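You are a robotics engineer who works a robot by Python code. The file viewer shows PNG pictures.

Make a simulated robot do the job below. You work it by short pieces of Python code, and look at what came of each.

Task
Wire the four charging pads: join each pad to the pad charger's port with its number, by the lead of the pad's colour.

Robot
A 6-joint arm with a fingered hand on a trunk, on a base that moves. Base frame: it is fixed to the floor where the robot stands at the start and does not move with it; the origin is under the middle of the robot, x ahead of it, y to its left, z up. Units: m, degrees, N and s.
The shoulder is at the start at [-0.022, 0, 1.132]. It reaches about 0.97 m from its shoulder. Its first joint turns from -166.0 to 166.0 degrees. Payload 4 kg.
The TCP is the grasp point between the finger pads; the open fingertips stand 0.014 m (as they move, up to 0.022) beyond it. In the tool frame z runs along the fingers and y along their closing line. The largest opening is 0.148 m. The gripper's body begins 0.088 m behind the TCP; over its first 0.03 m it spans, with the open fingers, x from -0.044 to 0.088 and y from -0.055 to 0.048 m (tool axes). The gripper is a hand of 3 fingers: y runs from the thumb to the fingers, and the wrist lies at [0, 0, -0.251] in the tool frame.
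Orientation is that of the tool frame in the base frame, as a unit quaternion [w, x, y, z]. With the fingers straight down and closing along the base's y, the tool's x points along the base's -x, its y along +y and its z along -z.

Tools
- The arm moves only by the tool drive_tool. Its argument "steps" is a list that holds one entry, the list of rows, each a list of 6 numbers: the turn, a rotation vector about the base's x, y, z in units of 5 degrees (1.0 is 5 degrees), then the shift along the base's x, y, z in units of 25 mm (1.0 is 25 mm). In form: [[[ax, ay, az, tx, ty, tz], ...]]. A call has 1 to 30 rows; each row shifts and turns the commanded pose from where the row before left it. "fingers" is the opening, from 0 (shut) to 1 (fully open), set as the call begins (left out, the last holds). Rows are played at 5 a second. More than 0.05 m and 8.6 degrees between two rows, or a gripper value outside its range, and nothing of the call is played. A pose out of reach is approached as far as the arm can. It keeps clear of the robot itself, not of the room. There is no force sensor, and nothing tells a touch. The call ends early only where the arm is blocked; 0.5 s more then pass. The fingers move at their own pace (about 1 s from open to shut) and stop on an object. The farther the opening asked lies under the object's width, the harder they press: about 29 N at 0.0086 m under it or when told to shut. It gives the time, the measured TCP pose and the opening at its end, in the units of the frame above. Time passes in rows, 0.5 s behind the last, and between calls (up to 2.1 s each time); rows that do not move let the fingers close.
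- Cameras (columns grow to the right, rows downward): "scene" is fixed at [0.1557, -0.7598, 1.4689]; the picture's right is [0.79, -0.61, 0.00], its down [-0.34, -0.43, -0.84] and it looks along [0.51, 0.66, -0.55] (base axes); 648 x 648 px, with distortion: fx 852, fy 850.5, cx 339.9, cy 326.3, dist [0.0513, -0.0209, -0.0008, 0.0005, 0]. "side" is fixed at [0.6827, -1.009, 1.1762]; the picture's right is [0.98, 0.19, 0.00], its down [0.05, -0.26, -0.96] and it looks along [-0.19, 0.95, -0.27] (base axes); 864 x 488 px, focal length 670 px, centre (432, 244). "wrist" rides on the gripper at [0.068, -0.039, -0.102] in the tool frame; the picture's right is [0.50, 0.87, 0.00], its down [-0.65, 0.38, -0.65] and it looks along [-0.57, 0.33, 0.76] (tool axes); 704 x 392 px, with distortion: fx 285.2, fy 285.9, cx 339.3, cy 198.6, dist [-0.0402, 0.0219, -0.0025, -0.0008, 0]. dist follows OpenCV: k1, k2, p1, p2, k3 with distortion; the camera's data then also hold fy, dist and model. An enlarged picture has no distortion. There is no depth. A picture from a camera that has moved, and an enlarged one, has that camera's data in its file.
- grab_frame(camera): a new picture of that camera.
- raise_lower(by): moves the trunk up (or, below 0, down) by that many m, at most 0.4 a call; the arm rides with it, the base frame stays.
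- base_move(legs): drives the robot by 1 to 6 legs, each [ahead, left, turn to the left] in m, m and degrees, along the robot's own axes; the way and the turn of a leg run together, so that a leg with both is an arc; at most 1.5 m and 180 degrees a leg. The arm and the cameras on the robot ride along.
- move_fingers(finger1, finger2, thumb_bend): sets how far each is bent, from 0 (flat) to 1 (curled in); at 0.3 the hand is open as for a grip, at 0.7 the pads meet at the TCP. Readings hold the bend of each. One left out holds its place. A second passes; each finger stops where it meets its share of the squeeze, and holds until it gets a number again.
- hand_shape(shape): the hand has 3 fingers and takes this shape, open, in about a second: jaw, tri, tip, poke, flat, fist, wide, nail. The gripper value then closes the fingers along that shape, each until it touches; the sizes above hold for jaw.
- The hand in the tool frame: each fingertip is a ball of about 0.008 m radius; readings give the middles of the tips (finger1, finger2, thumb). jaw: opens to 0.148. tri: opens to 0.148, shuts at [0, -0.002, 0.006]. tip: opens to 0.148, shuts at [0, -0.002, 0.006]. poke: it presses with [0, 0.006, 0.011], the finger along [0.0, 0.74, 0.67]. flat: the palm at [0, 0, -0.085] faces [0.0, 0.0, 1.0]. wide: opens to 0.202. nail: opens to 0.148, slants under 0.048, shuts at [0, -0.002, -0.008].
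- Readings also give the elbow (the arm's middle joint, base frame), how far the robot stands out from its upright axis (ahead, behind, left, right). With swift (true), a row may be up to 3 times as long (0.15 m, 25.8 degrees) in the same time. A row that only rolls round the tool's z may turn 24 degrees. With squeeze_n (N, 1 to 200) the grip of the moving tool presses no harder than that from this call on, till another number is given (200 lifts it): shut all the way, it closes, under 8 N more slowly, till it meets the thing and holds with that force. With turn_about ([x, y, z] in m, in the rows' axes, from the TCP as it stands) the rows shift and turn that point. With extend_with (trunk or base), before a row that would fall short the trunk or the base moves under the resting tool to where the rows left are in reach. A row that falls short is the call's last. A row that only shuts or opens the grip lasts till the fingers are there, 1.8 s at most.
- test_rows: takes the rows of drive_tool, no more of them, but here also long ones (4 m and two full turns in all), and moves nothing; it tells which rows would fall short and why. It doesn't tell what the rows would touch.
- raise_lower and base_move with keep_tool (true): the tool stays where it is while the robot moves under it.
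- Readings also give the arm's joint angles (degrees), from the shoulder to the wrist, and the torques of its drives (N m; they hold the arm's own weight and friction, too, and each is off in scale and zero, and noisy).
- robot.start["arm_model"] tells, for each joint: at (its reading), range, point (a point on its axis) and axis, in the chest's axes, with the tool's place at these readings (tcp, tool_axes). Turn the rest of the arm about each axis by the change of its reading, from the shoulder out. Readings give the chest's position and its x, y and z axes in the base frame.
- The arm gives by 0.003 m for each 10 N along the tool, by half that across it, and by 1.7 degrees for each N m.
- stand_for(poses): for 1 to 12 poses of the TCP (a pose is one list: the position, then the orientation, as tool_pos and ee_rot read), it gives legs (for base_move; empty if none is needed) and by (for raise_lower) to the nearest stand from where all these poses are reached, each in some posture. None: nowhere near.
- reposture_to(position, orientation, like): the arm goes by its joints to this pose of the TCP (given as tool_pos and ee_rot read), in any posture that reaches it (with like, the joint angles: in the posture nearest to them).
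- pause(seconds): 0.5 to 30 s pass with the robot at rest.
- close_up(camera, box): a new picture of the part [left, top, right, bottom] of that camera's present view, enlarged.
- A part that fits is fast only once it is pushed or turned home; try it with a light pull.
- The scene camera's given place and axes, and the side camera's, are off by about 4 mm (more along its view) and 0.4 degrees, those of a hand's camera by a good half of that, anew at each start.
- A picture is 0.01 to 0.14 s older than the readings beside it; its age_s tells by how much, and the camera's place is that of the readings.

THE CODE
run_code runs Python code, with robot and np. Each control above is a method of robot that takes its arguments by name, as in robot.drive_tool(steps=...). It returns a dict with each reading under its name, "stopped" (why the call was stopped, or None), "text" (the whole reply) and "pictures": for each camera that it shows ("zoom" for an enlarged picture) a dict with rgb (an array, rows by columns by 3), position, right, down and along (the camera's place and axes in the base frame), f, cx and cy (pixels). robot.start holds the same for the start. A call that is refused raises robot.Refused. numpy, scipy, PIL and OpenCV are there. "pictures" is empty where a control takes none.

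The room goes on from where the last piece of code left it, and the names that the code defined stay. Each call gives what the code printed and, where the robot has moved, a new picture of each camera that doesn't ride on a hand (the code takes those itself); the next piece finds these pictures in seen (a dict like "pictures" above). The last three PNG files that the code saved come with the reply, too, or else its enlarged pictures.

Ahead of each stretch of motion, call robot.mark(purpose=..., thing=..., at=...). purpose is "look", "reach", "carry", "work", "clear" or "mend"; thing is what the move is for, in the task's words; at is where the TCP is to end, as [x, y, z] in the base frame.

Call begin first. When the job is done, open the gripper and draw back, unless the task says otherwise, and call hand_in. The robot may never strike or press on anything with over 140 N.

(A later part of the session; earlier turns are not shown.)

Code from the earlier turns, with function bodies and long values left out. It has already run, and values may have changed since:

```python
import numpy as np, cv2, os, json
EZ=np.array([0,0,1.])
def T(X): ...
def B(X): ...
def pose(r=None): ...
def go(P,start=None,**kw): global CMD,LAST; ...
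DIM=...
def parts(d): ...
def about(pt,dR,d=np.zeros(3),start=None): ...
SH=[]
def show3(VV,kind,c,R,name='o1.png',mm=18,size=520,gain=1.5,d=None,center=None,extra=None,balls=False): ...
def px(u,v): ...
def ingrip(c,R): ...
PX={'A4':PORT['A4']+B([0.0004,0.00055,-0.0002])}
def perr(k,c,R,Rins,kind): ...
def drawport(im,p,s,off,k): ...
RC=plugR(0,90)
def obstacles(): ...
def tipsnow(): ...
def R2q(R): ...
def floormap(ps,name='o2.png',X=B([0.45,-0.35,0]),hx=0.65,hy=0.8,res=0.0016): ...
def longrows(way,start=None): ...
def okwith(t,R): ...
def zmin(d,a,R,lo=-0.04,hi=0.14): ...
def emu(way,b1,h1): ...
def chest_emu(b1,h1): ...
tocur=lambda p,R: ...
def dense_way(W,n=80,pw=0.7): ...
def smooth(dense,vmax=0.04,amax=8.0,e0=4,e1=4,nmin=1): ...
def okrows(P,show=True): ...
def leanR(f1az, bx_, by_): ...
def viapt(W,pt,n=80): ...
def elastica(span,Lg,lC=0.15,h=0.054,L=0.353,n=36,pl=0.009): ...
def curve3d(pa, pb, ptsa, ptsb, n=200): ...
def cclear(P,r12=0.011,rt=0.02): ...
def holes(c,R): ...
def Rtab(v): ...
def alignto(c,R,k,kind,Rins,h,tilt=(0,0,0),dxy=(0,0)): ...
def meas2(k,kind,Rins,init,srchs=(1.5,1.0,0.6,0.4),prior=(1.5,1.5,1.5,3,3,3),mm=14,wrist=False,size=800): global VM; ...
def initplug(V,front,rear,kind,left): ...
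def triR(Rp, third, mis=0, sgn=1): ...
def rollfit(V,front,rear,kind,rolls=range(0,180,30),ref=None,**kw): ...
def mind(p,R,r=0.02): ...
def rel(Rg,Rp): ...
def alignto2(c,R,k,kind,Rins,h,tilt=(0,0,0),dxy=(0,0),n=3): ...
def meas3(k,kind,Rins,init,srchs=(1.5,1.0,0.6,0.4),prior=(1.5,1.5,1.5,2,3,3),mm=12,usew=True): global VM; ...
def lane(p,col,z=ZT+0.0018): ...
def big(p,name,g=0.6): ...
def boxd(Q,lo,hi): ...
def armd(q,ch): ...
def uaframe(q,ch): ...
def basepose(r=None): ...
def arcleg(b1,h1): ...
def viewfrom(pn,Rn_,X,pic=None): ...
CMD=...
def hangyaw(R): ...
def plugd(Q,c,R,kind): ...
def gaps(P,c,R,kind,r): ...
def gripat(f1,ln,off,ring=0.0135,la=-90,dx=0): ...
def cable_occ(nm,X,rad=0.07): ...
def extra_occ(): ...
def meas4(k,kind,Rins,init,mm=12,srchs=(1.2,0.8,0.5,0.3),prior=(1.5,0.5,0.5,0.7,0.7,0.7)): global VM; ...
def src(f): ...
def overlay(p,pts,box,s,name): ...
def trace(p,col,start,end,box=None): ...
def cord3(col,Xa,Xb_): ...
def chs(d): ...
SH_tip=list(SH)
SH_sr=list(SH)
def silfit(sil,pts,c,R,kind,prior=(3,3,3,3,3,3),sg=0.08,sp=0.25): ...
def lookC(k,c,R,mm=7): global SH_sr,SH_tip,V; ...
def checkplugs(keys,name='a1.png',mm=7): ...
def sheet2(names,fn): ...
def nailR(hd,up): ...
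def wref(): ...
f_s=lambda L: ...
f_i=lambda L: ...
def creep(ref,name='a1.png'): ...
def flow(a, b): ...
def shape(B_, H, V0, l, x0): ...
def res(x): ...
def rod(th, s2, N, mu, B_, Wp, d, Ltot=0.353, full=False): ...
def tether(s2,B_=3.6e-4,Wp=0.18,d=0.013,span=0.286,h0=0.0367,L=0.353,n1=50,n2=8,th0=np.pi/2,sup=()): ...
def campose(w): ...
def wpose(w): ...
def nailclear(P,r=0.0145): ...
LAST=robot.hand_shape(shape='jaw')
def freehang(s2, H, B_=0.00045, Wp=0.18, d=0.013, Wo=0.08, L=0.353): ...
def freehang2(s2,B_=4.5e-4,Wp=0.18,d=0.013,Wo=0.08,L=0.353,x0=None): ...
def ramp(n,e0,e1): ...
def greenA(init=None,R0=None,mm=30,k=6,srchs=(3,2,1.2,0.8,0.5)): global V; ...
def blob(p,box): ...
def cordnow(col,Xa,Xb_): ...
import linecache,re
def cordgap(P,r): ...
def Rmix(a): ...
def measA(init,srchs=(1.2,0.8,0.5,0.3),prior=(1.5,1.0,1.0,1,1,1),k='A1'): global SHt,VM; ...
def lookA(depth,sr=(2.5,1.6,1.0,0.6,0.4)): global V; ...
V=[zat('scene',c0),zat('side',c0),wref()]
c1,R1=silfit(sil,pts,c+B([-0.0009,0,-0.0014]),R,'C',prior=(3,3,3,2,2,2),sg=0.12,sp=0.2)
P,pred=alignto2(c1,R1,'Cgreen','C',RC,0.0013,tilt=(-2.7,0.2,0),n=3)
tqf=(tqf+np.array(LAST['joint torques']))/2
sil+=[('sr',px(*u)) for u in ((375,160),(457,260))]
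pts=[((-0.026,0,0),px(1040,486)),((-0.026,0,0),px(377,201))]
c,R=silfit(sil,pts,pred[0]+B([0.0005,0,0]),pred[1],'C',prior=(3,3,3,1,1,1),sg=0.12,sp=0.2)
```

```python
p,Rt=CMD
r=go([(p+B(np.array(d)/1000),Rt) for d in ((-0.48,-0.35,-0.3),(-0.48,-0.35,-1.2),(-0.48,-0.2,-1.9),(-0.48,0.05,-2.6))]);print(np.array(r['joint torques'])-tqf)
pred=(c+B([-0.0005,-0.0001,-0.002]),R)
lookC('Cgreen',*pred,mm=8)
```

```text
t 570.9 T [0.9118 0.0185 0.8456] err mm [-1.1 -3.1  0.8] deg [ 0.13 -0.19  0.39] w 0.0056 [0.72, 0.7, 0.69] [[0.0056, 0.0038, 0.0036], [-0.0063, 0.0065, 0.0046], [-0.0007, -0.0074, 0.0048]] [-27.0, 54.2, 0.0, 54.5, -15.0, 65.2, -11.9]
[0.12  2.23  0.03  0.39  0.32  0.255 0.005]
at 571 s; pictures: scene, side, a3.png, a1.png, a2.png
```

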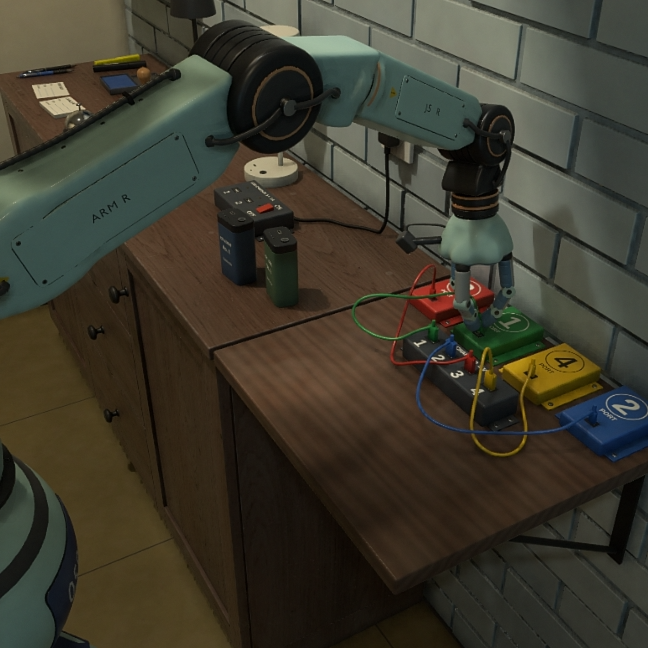

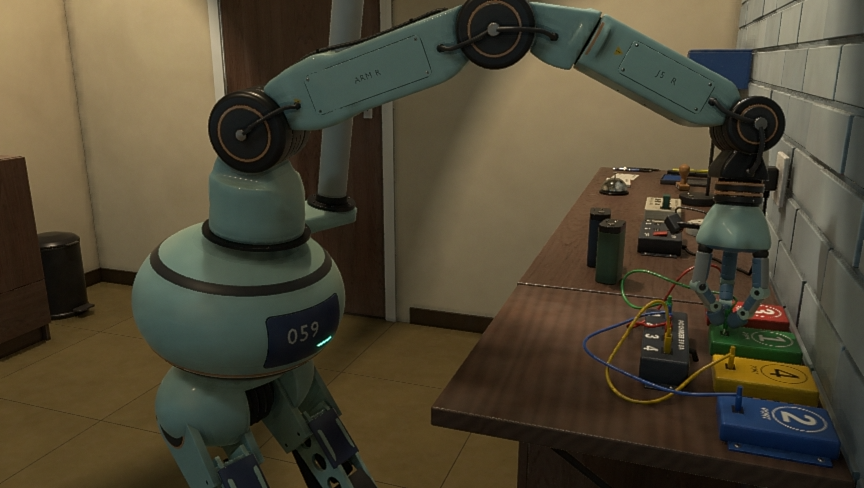

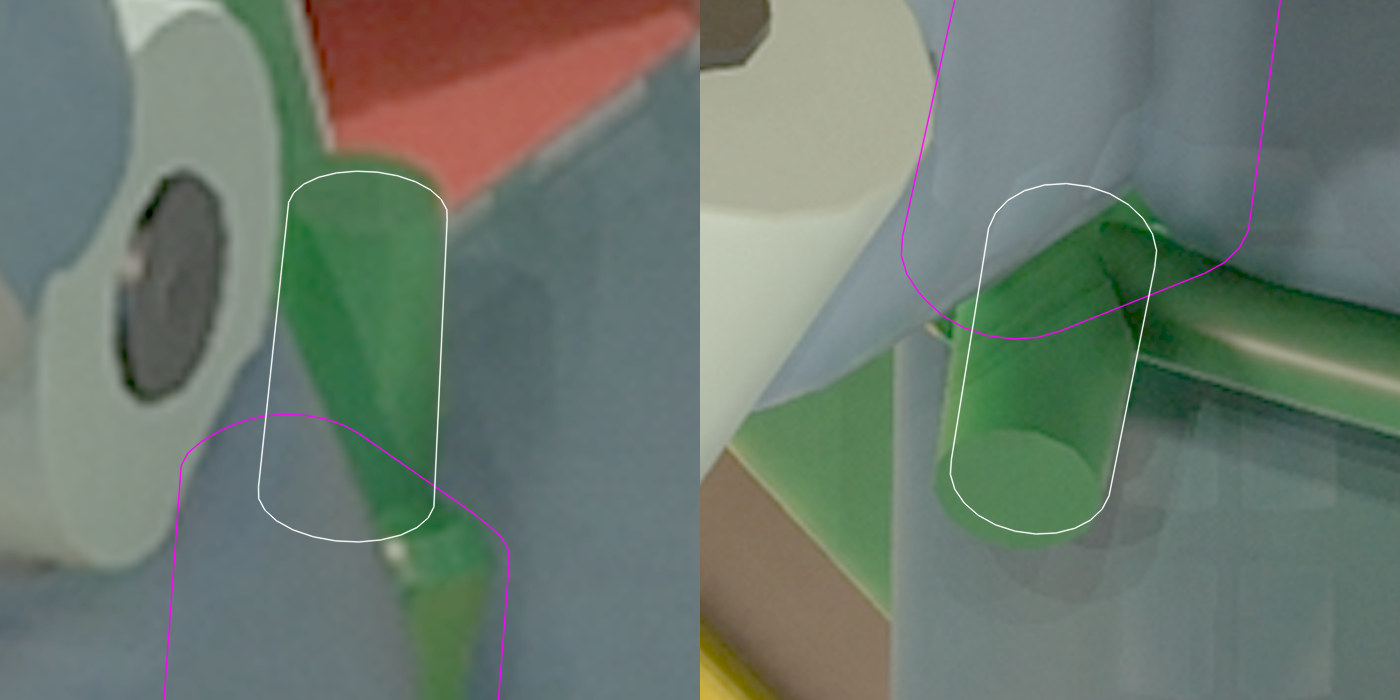

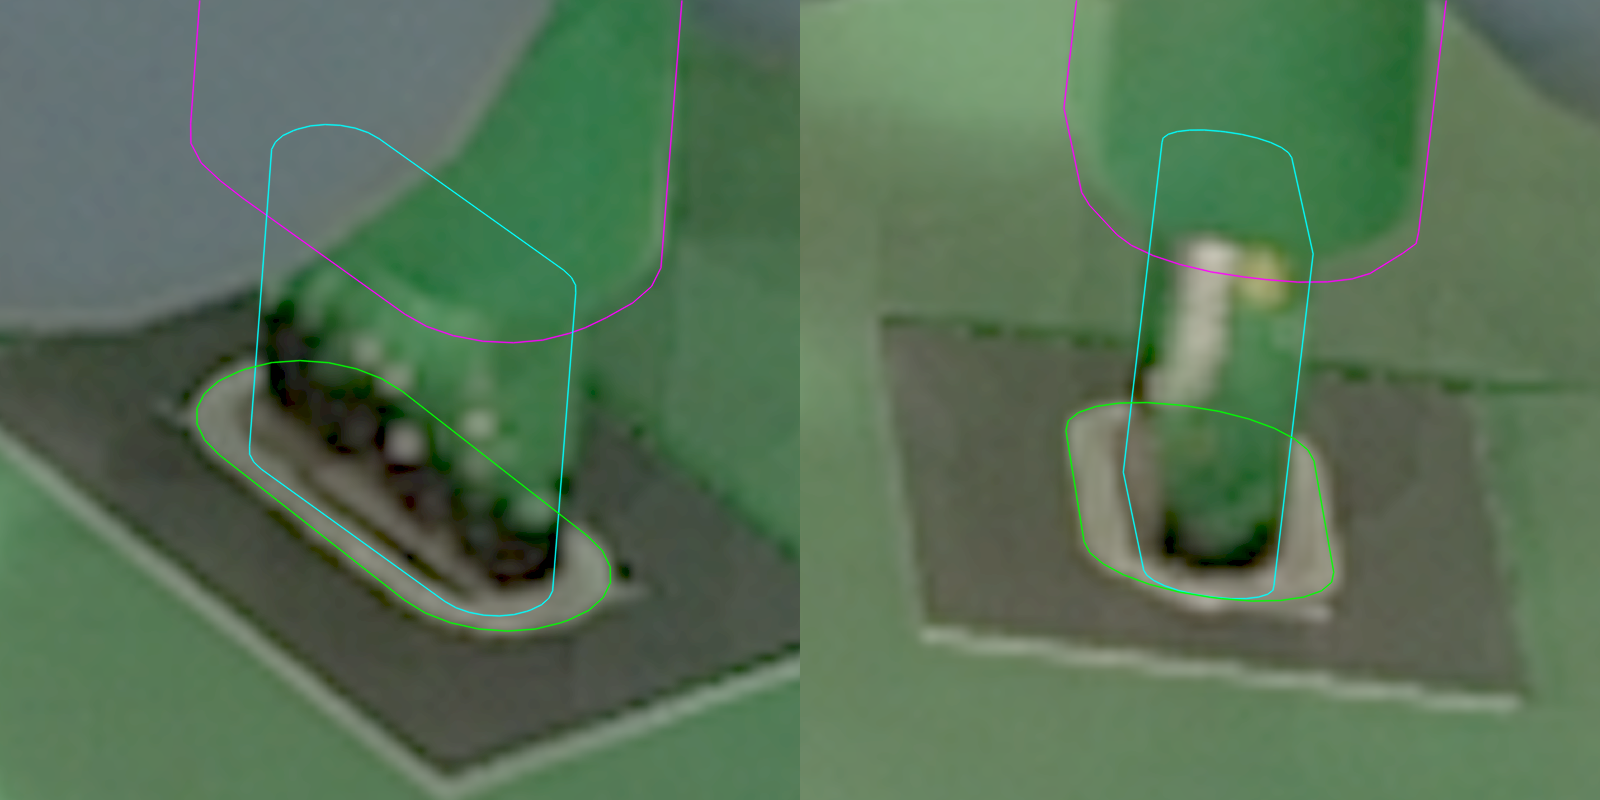

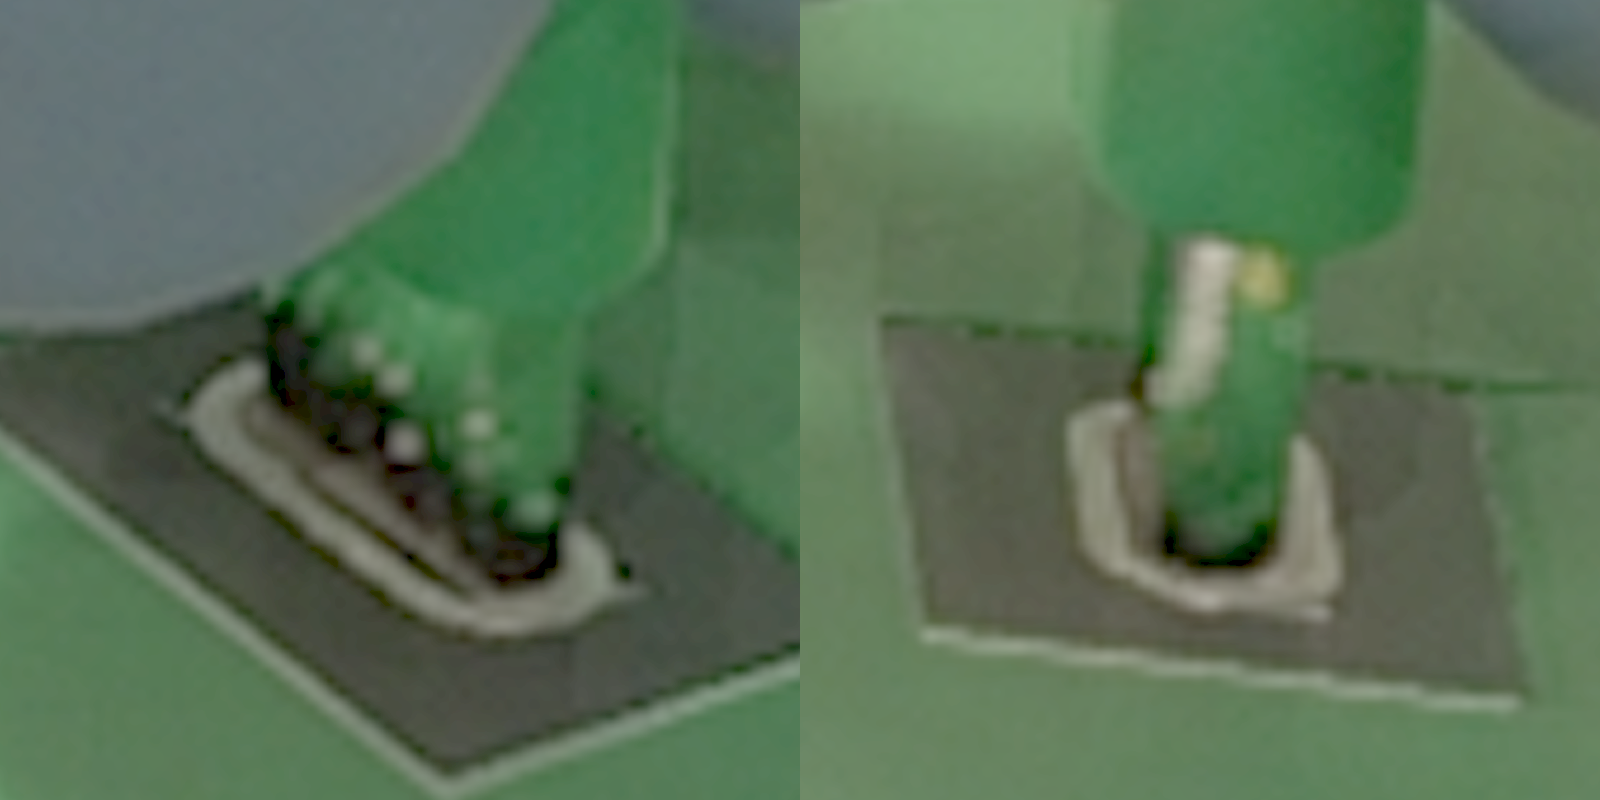

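```python
for f in (go, lookC, silfit, perr, checkplugs, about, ingrip):
    try:
        print(src(f))
    except Exception as e:
        print(f, e)
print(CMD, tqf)
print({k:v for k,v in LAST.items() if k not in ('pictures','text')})
```

```text
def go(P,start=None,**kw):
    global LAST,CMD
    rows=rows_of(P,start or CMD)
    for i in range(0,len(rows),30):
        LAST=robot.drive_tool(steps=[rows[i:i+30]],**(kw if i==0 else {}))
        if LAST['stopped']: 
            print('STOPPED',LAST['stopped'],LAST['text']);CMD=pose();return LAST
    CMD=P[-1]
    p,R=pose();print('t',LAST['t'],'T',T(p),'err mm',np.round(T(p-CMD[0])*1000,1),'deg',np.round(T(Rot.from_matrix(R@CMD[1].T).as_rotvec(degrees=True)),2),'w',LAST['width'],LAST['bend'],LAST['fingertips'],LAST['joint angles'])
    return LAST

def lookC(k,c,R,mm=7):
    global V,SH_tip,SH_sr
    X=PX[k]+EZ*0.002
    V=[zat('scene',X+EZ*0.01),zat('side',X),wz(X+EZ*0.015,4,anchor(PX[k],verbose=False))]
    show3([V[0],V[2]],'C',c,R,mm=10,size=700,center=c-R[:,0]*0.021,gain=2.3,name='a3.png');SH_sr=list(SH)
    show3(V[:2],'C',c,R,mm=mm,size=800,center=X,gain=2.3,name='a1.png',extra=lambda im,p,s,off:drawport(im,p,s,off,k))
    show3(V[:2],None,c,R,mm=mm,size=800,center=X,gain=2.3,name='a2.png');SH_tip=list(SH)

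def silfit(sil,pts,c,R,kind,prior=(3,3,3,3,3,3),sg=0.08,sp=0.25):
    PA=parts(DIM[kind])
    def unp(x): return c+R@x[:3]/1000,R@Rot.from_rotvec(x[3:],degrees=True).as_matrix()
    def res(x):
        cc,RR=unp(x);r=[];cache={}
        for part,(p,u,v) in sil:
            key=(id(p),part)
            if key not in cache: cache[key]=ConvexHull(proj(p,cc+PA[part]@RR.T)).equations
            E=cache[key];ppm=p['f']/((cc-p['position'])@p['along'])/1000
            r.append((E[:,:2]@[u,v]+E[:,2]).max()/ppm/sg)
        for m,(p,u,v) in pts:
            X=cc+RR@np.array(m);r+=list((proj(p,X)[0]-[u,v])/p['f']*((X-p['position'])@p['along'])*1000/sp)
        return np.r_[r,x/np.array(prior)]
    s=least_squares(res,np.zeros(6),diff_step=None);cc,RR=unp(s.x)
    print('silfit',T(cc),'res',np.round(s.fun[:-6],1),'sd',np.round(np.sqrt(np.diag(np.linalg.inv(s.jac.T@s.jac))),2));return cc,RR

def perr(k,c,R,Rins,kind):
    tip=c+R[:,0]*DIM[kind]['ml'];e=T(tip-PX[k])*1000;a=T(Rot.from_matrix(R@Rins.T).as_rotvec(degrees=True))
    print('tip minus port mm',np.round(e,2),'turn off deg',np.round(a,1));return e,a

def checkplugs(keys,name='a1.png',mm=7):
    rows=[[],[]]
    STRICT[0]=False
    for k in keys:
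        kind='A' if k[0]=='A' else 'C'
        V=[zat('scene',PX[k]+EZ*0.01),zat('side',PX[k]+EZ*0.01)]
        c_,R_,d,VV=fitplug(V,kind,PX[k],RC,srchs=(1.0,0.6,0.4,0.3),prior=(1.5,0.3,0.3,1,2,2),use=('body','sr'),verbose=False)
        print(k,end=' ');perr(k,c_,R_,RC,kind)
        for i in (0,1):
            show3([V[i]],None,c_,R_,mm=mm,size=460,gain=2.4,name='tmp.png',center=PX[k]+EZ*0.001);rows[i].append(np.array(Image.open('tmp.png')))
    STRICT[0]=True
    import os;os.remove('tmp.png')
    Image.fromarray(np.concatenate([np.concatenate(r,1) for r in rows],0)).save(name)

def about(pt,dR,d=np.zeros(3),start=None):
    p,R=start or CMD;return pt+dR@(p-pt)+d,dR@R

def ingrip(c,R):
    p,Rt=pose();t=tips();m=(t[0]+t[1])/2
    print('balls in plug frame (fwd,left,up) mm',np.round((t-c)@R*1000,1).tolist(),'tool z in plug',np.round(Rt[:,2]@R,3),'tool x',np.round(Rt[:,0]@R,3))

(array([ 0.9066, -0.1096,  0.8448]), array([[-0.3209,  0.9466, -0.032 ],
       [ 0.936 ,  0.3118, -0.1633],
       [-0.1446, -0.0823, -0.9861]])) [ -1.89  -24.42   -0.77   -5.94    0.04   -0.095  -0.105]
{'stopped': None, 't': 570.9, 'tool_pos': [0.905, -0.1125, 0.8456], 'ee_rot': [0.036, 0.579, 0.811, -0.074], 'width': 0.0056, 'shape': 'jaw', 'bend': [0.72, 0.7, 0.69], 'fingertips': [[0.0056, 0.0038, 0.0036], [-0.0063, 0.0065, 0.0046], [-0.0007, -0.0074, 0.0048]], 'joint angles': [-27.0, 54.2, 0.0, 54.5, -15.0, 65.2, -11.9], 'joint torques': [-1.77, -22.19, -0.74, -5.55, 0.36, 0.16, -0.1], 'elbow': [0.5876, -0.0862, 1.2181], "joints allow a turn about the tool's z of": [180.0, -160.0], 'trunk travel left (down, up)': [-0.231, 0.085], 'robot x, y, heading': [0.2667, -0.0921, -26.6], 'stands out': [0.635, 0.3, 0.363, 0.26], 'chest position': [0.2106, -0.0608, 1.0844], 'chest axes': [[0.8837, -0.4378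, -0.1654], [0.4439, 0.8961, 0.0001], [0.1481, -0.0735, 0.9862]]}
at 571 s; pictures: none, as the robot has not moved
```

```python
print(T(c), T(PX['Cgreen']))
lookC('Cgreen',c,R,mm=7)
perr('Cgreen',c,R,RC,'C')
print(src(show3)); print(src(px))
```

```text
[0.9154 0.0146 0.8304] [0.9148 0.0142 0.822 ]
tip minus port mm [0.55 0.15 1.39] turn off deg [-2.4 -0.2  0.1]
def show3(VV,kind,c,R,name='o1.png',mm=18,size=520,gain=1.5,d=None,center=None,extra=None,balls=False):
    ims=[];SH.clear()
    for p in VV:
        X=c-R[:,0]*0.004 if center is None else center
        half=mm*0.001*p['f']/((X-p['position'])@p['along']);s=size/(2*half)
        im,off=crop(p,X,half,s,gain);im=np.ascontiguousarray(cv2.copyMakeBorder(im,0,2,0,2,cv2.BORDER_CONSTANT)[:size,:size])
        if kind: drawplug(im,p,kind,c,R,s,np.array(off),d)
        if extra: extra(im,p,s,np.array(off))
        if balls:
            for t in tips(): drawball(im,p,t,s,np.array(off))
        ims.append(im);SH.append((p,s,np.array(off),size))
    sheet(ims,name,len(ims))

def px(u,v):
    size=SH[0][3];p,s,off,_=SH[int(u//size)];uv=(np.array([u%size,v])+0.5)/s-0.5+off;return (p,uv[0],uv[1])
at 571 s; pictures: a3.png, a1.png, a2.png
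```

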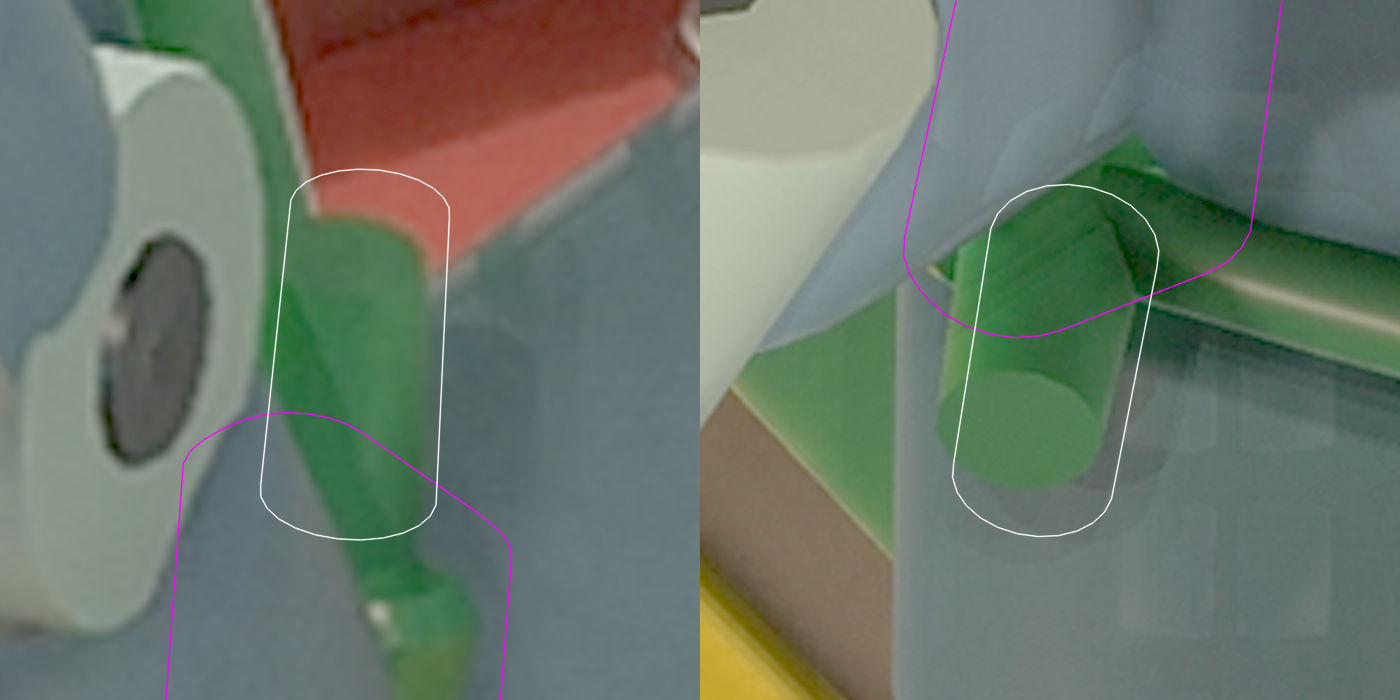

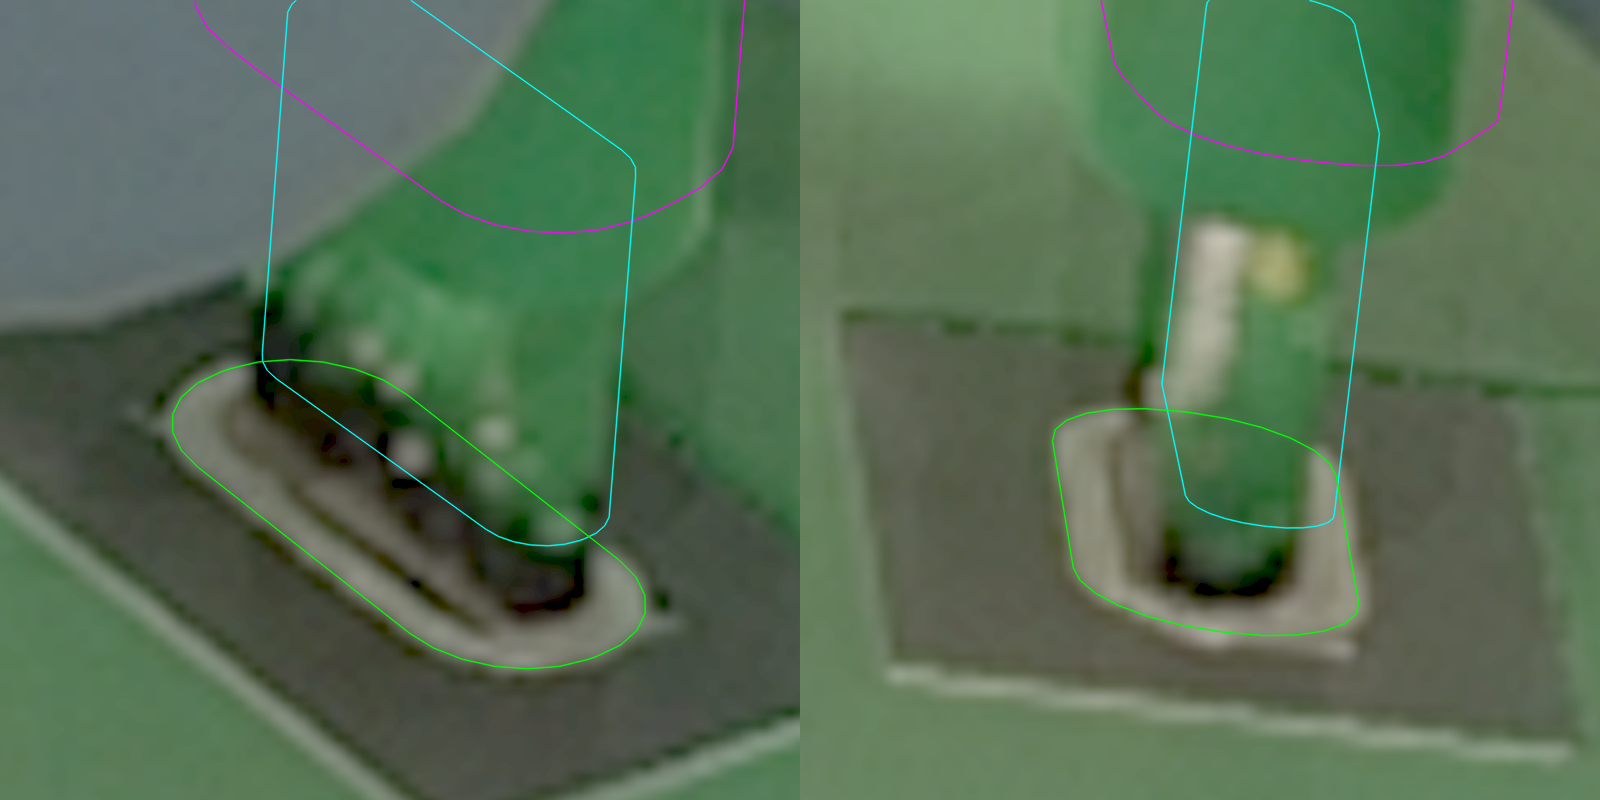

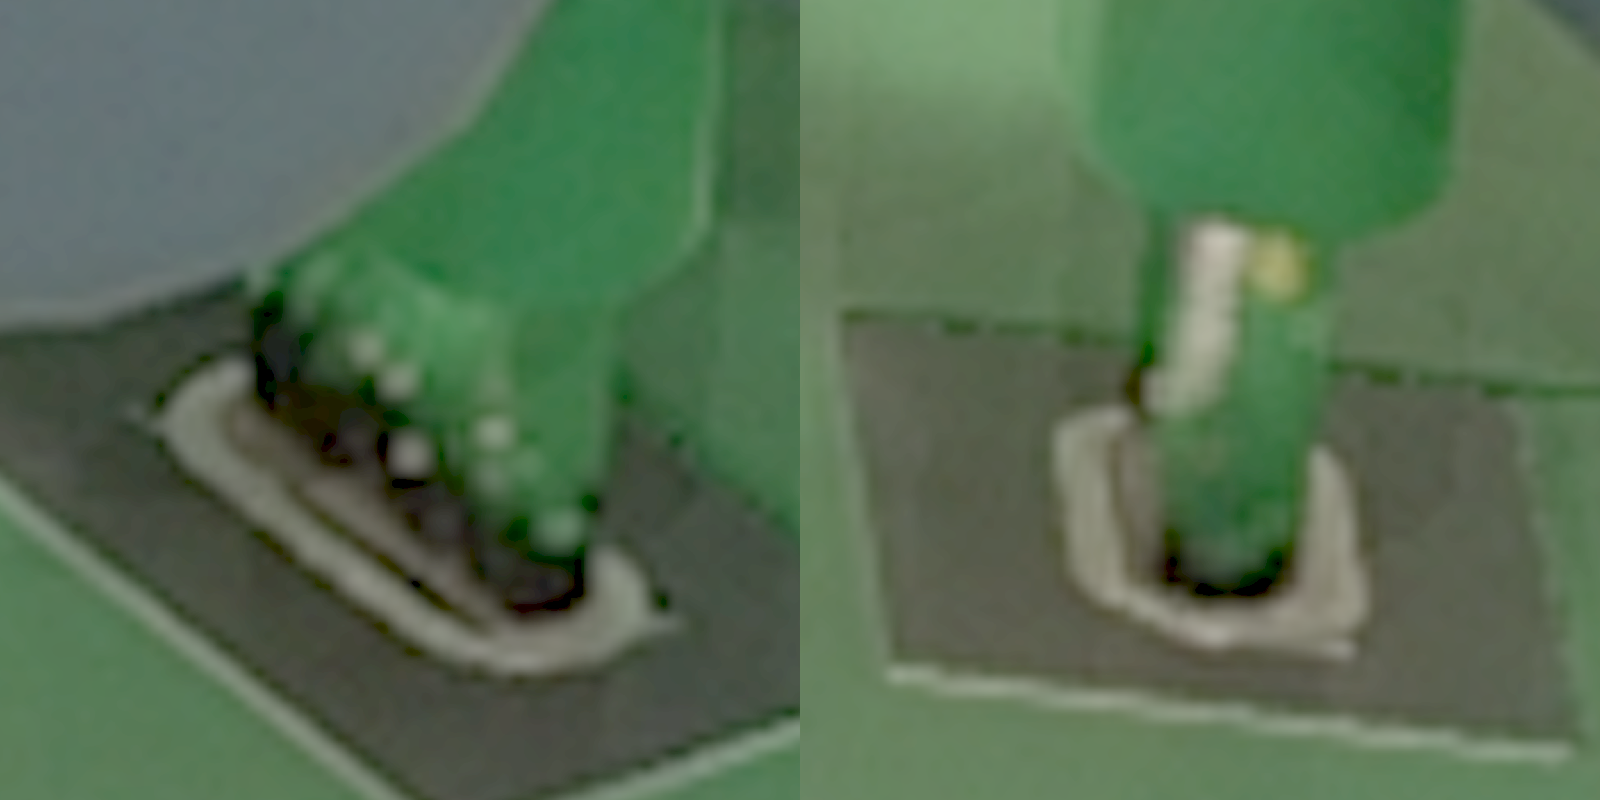

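```python
print(DIM['C']); print(parts(DIM['C']).keys())
SH[:]=SH_tip
sil=[('metal',px(612,400)),('metal',px(603,500)),('metal',px(254,330)),('metal',px(535,610)),('metal',px(1145,300)),('metal',px(1333,300)),('metal',px(1300,550)),('metal',px(1230,597)),
     ('body',px(712,180)),('body',px(722,60)),('body',px(1463,80)),('body',px(1370,236)),('body',px(560,305))]
SH[:]=SH_sr
sil+=[('sr',px(424,400)),('sr',px(360,216)),('sr',px(938,420)),('sr',px(1030,489)),('sr',px(1102,420))]
try:
    c1,R1=silfit(sil,[],c+B(np.array([-0.4,-0.2,-1.2])/1000),R,'C',prior=(2,2,2,1.5,2,2))
    perr('Cgreen',c1,R1,RC,'C')
    show3(V[:2],'C',c1,R1,mm=7,size=800,center=PX['Cgreen']+EZ*0.002,gain=2.3,name='a1.png',extra=lambda im,p,s,off:drawport(im,p,s,off,'Cgreen'))
    ingrip(c1,R1)
except Exception as e: print(repr(e))
```

```text
{'w': 0.011, 't': 0.0062, 'L': 0.0165, 'r': 0.0029, 'mw': 0.0082, 'mt': 0.0024, 'ml': 0.007, 'mr': 0.00115, 'sr': 0.0025, 'sl': 0.0095, 'ch': 0.0006}
dict_keys(['body', 'metal', 'sr'])
silfit [0.9149 0.0143 0.8291] res [ 1.3  0.7 -0.  -1.9 -0.1  0.7 -0.7  0.7 -0.8 -0.4 -1.6  1.4 -0.2  0.3  0.3 -0.  -0.1  0. ] sd [0.04 0.07 0.04 0.62 0.14 0.2 ]
tip minus port mm [ 0.13 -0.17  0.17] turn off deg [-2.5 -0.8 -0. ]
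balls in plug frame (fwd,left,up) mm [[-12.3, 9.7, -2.1], [-12.3, 0.3, 5.7], [-12.5, -1.1, -9.2]] tool z in plug [ 0.993 -0.12  -0.018] tool x [ 0.099  0.883 -0.46 ]
at 571 s; pictures: a1.png
```

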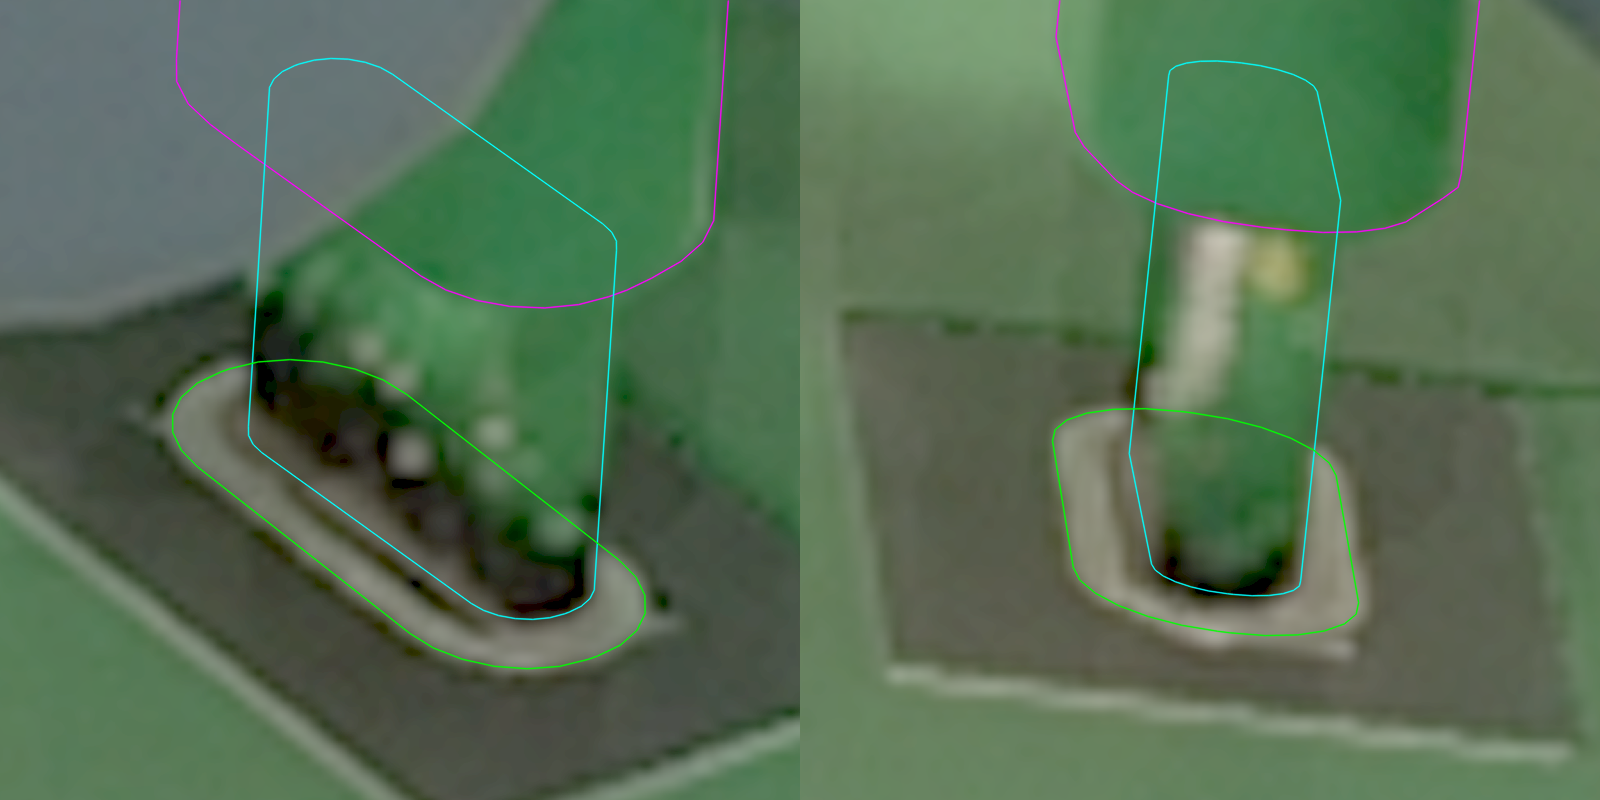

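```python
c,R=c1,R1
p0,R0=pose()
robot.mark(purpose='work',thing='small plug of the green lead into the green pad',at=[float(x) for x in CMD[0]-EZ*0.016])
p,Rt=CMD
go([(p+B(np.array(d)/1000),Rt) for d in ((-0.15,0.2,0.5),(-0.35,0.45,0.5),(-0.45,0.6,0.2),(-0.45,0.6,-1.0))])
p1,R1_=pose()
print('moved',T(p1-p0)*1000,'dtq',np.round(np.array(LAST['joint torques'])-tqf,2))
c=c+(p1-p0)
lookC('Cgreen',c,R,mm=7)
```

```text
t 572.0 T [0.9127 0.0202 0.8453] err mm [ 0.3 -2.1  1.5] deg [ 0.13 -0.19  0.39] w 0.0056 [0.72, 0.7, 0.69] [[0.0056, 0.0038, 0.0036], [-0.0067, 0.0073, 0.0034], [-0.0007, -0.0074, 0.0048]] [-27.1, 54.3, 0.0, 54.5, -15.1, 65.2, -11.8]
moved [ 0.9723  1.6567 -0.3   ] dtq [ 0.15  2.7   0.13  0.65  0.34  0.2  -0.03]
at 572 s; pictures: scene, side, a3.png, a1.png, a2.png
```

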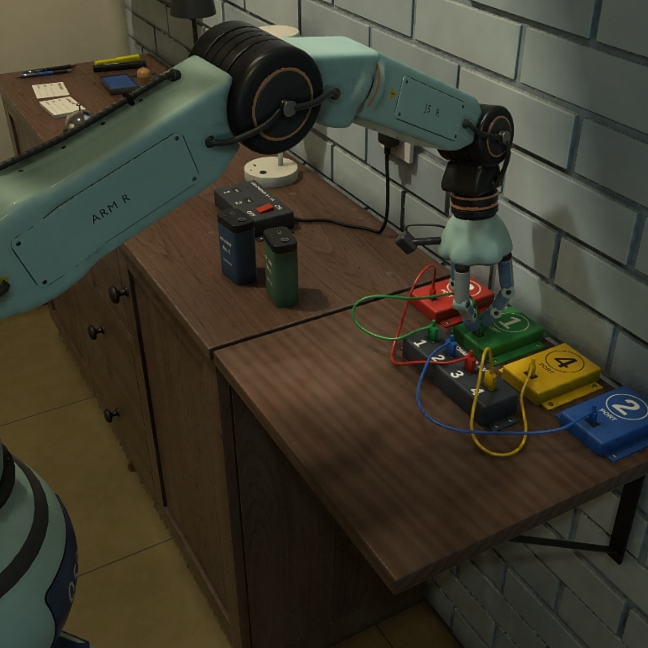

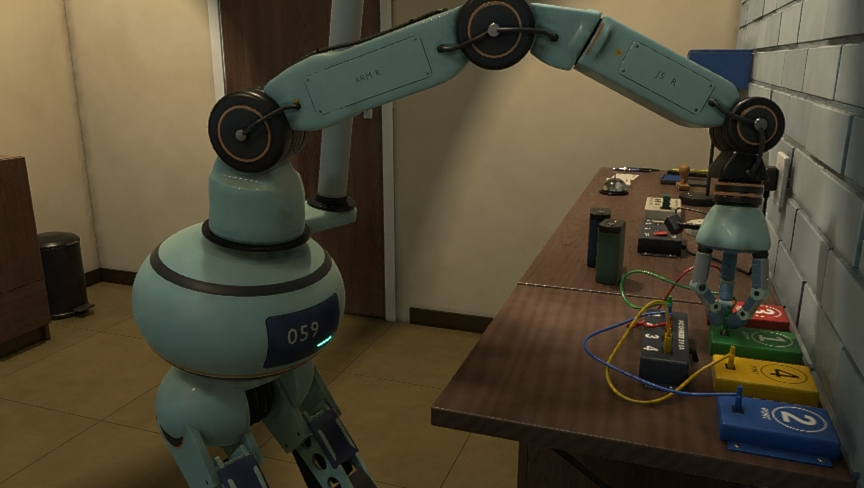

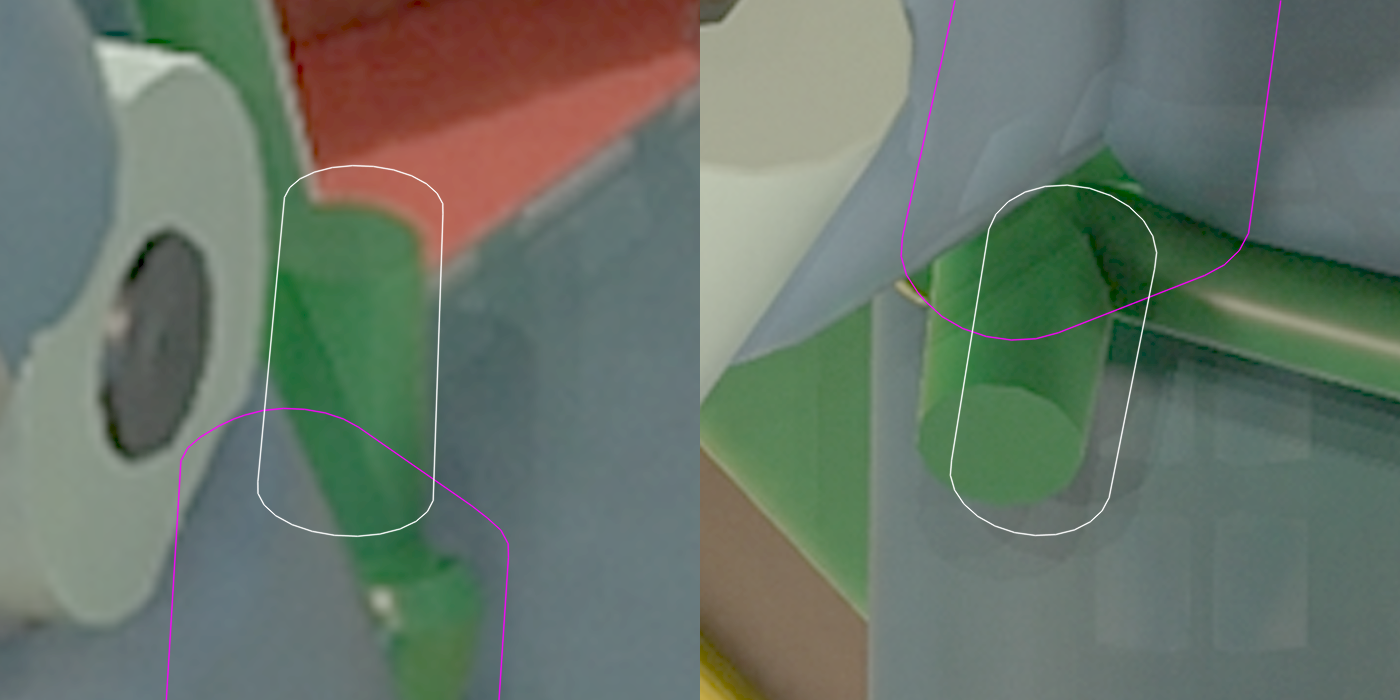

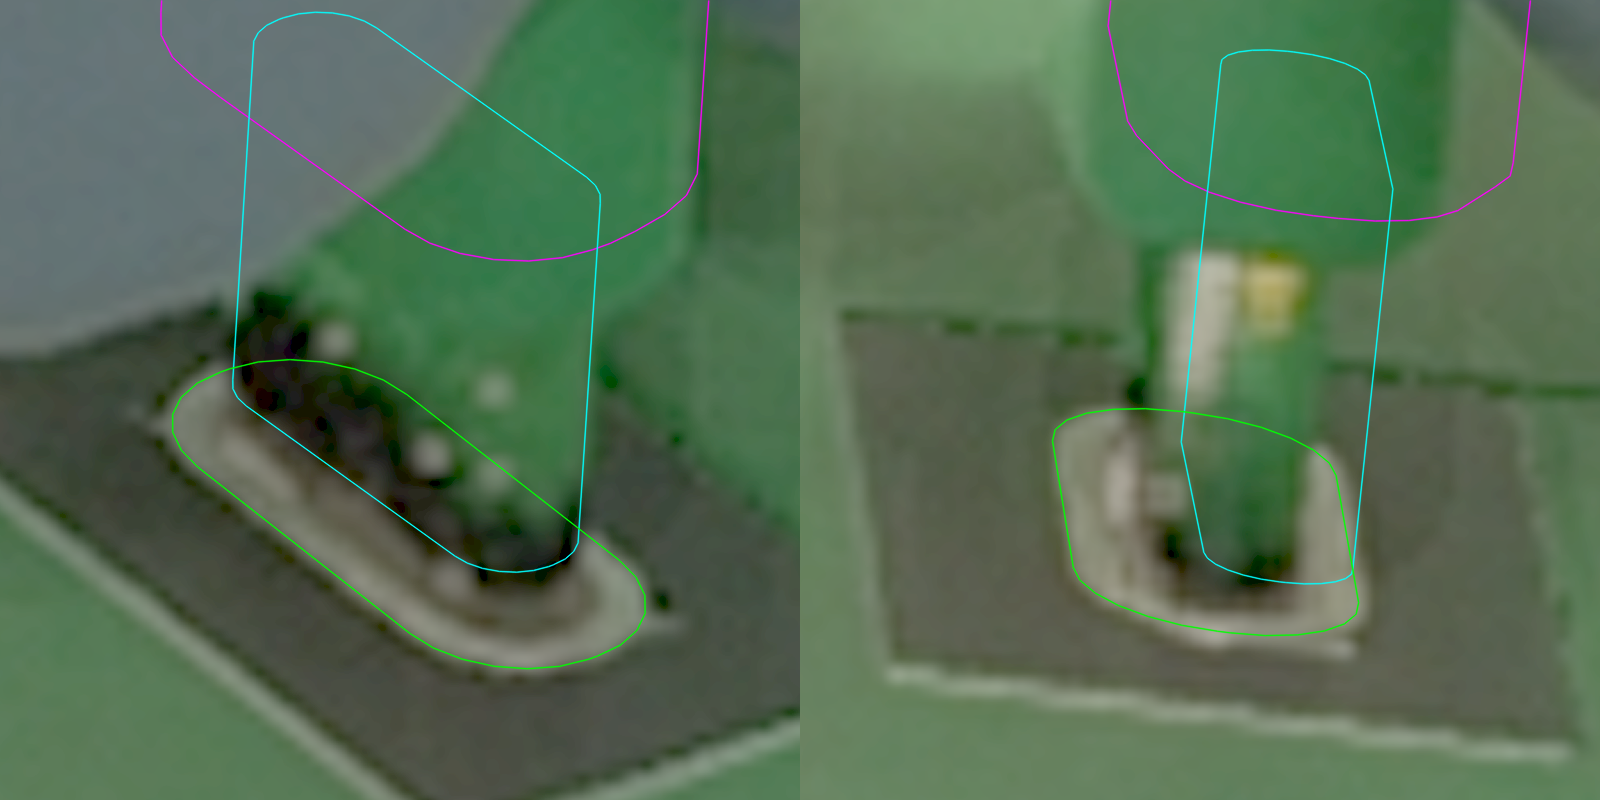

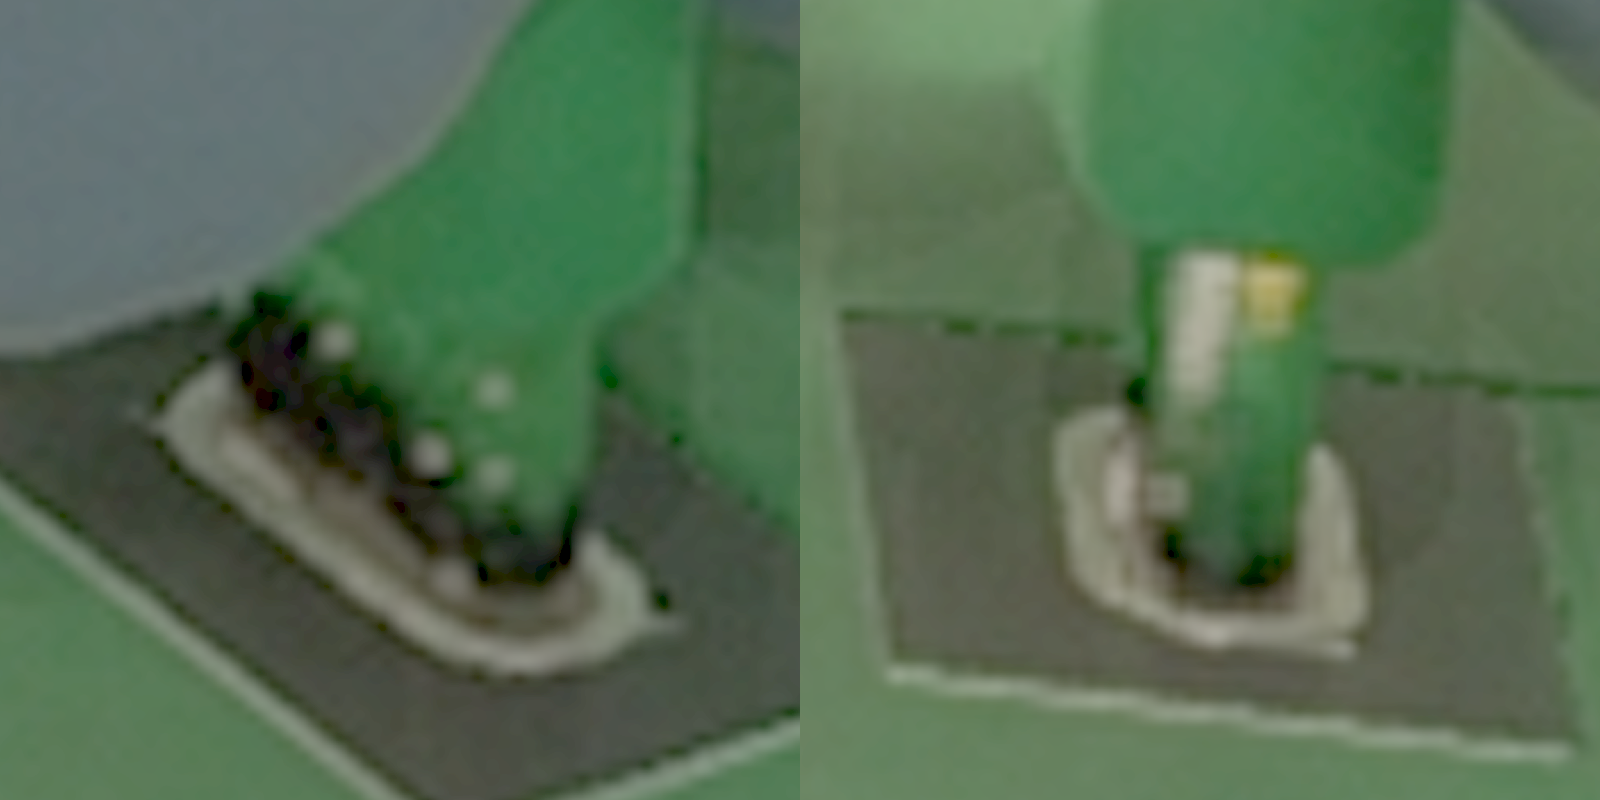

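```python
SH[:]=SH_tip
sil=[('metal',px(597,380)),('metal',px(588,480)),('metal',px(234,340)),('metal',px(1142,300)),('metal',px(1328,300)),('metal',px(1300,520)),
     ('body',px(693,200)),('body',px(700,60)),('body',px(1456,80)),('body',px(1360,266)),('body',px(1200,250)),('body',px(600,318))]
SH[:]=SH_sr
sil+=[('sr',px(422,400)),('sr',px(360,205)),('sr',px(917,440)),('sr',px(1010,505)),('sr',px(1087,440))]
c0=c-(p1-p0)
c1,R1=silfit(sil,[],c0+B(np.array([-0.1,0.4,-0.6])/1000),R,'C',prior=(2,2,2,1.0,2,2))
perr('Cgreen',c1,R1,RC,'C')
show3(V[:2],'C',c1,R1,mm=7,size=800,center=PX['Cgreen']+EZ*0.002,gain=2.3,name='a1.png',extra=lambda im,p,s,off:drawport(im,p,s,off,'Cgreen'))
ingrip(c1,R1)
```

```text
silfit [0.9148 0.0147 0.8282] res [ 1.3  0.4  1.  -0.8  0.9 -0.2 -0.3 -0.3 -2.   0.6 -0.   0.  -0.5 -0.2  1.3  0.8  1.6] sd [0.04 0.07 0.04 0.56 0.15 0.22]
tip minus port mm [ 0.07  0.03 -0.72] turn off deg [-4.2 -0.6  0.1]
balls in plug frame (fwd,left,up) mm [[-13.2, 10.5, -1.1], [-14.2, 1.3, 7.6], [-13.1, -0.2, -8.2]] tool z in plug [ 0.996 -0.091 -0.015] tool x [ 0.075  0.886 -0.458]
at 572 s; pictures: a1.png
```

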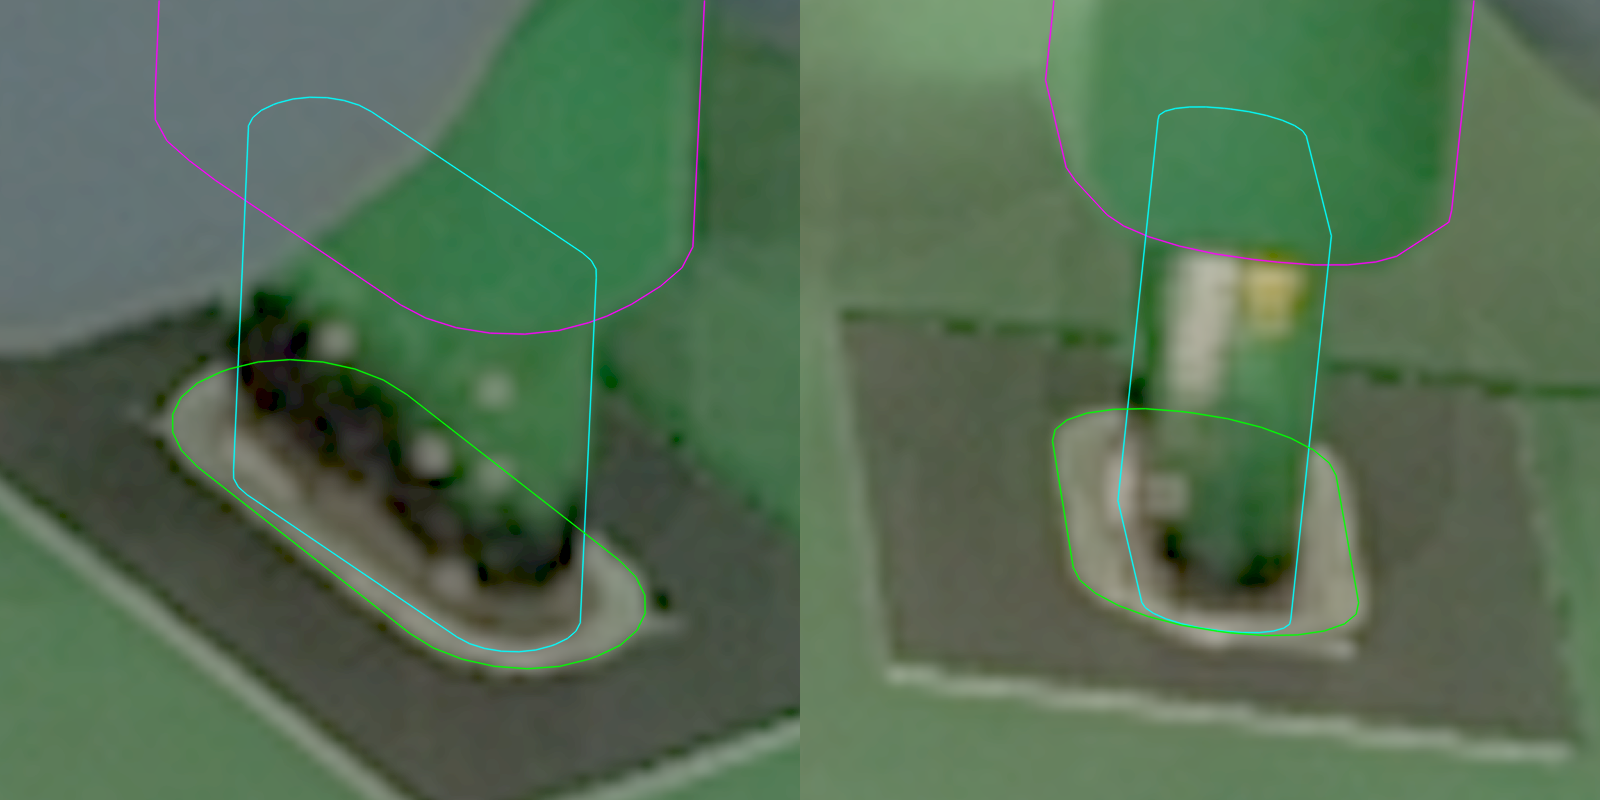

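```python
c,R=c1,R1
p0,R0=pose()
p,Rt=CMD
go([(p+B(np.array(d)/1000),Rt) for d in ((0.05,-0.5,-0.2),(0.1,-1.0,-0.8),(0.1,-1.1,-1.8),(0.1,-1.1,-3.0))])
p1,R1_=pose()
print('moved',T(p1-p0)*1000,'dtq',np.round(np.array(LAST['joint torques'])-tqf,2))
c=c+B(np.array([0,-0.4,-1.0])/1000)
lookC('Cgreen',c,R,mm=7)
```

```text
t 572.9 T [0.9128 0.0199 0.8435] err mm [ 0.2 -1.3  2.7] deg [ 0.08 -0.29  0.4 ] w 0.0057 [0.72, 0.7, 0.69] [[0.0056, 0.0038, 0.0036], [-0.0067, 0.0073, 0.0034], [-0.0007, -0.0074, 0.0048]] [-27.1, 54.4, 0.0, 54.5, -15.1, 65.0, -11.7]
moved [ 0.043  -0.2969 -1.8   ] dtq [-0.01  4.95  0.03  1.24  0.25  0.1   0.06]
at 573 s; pictures: scene, side, a3.png, a1.png, a2.png
```

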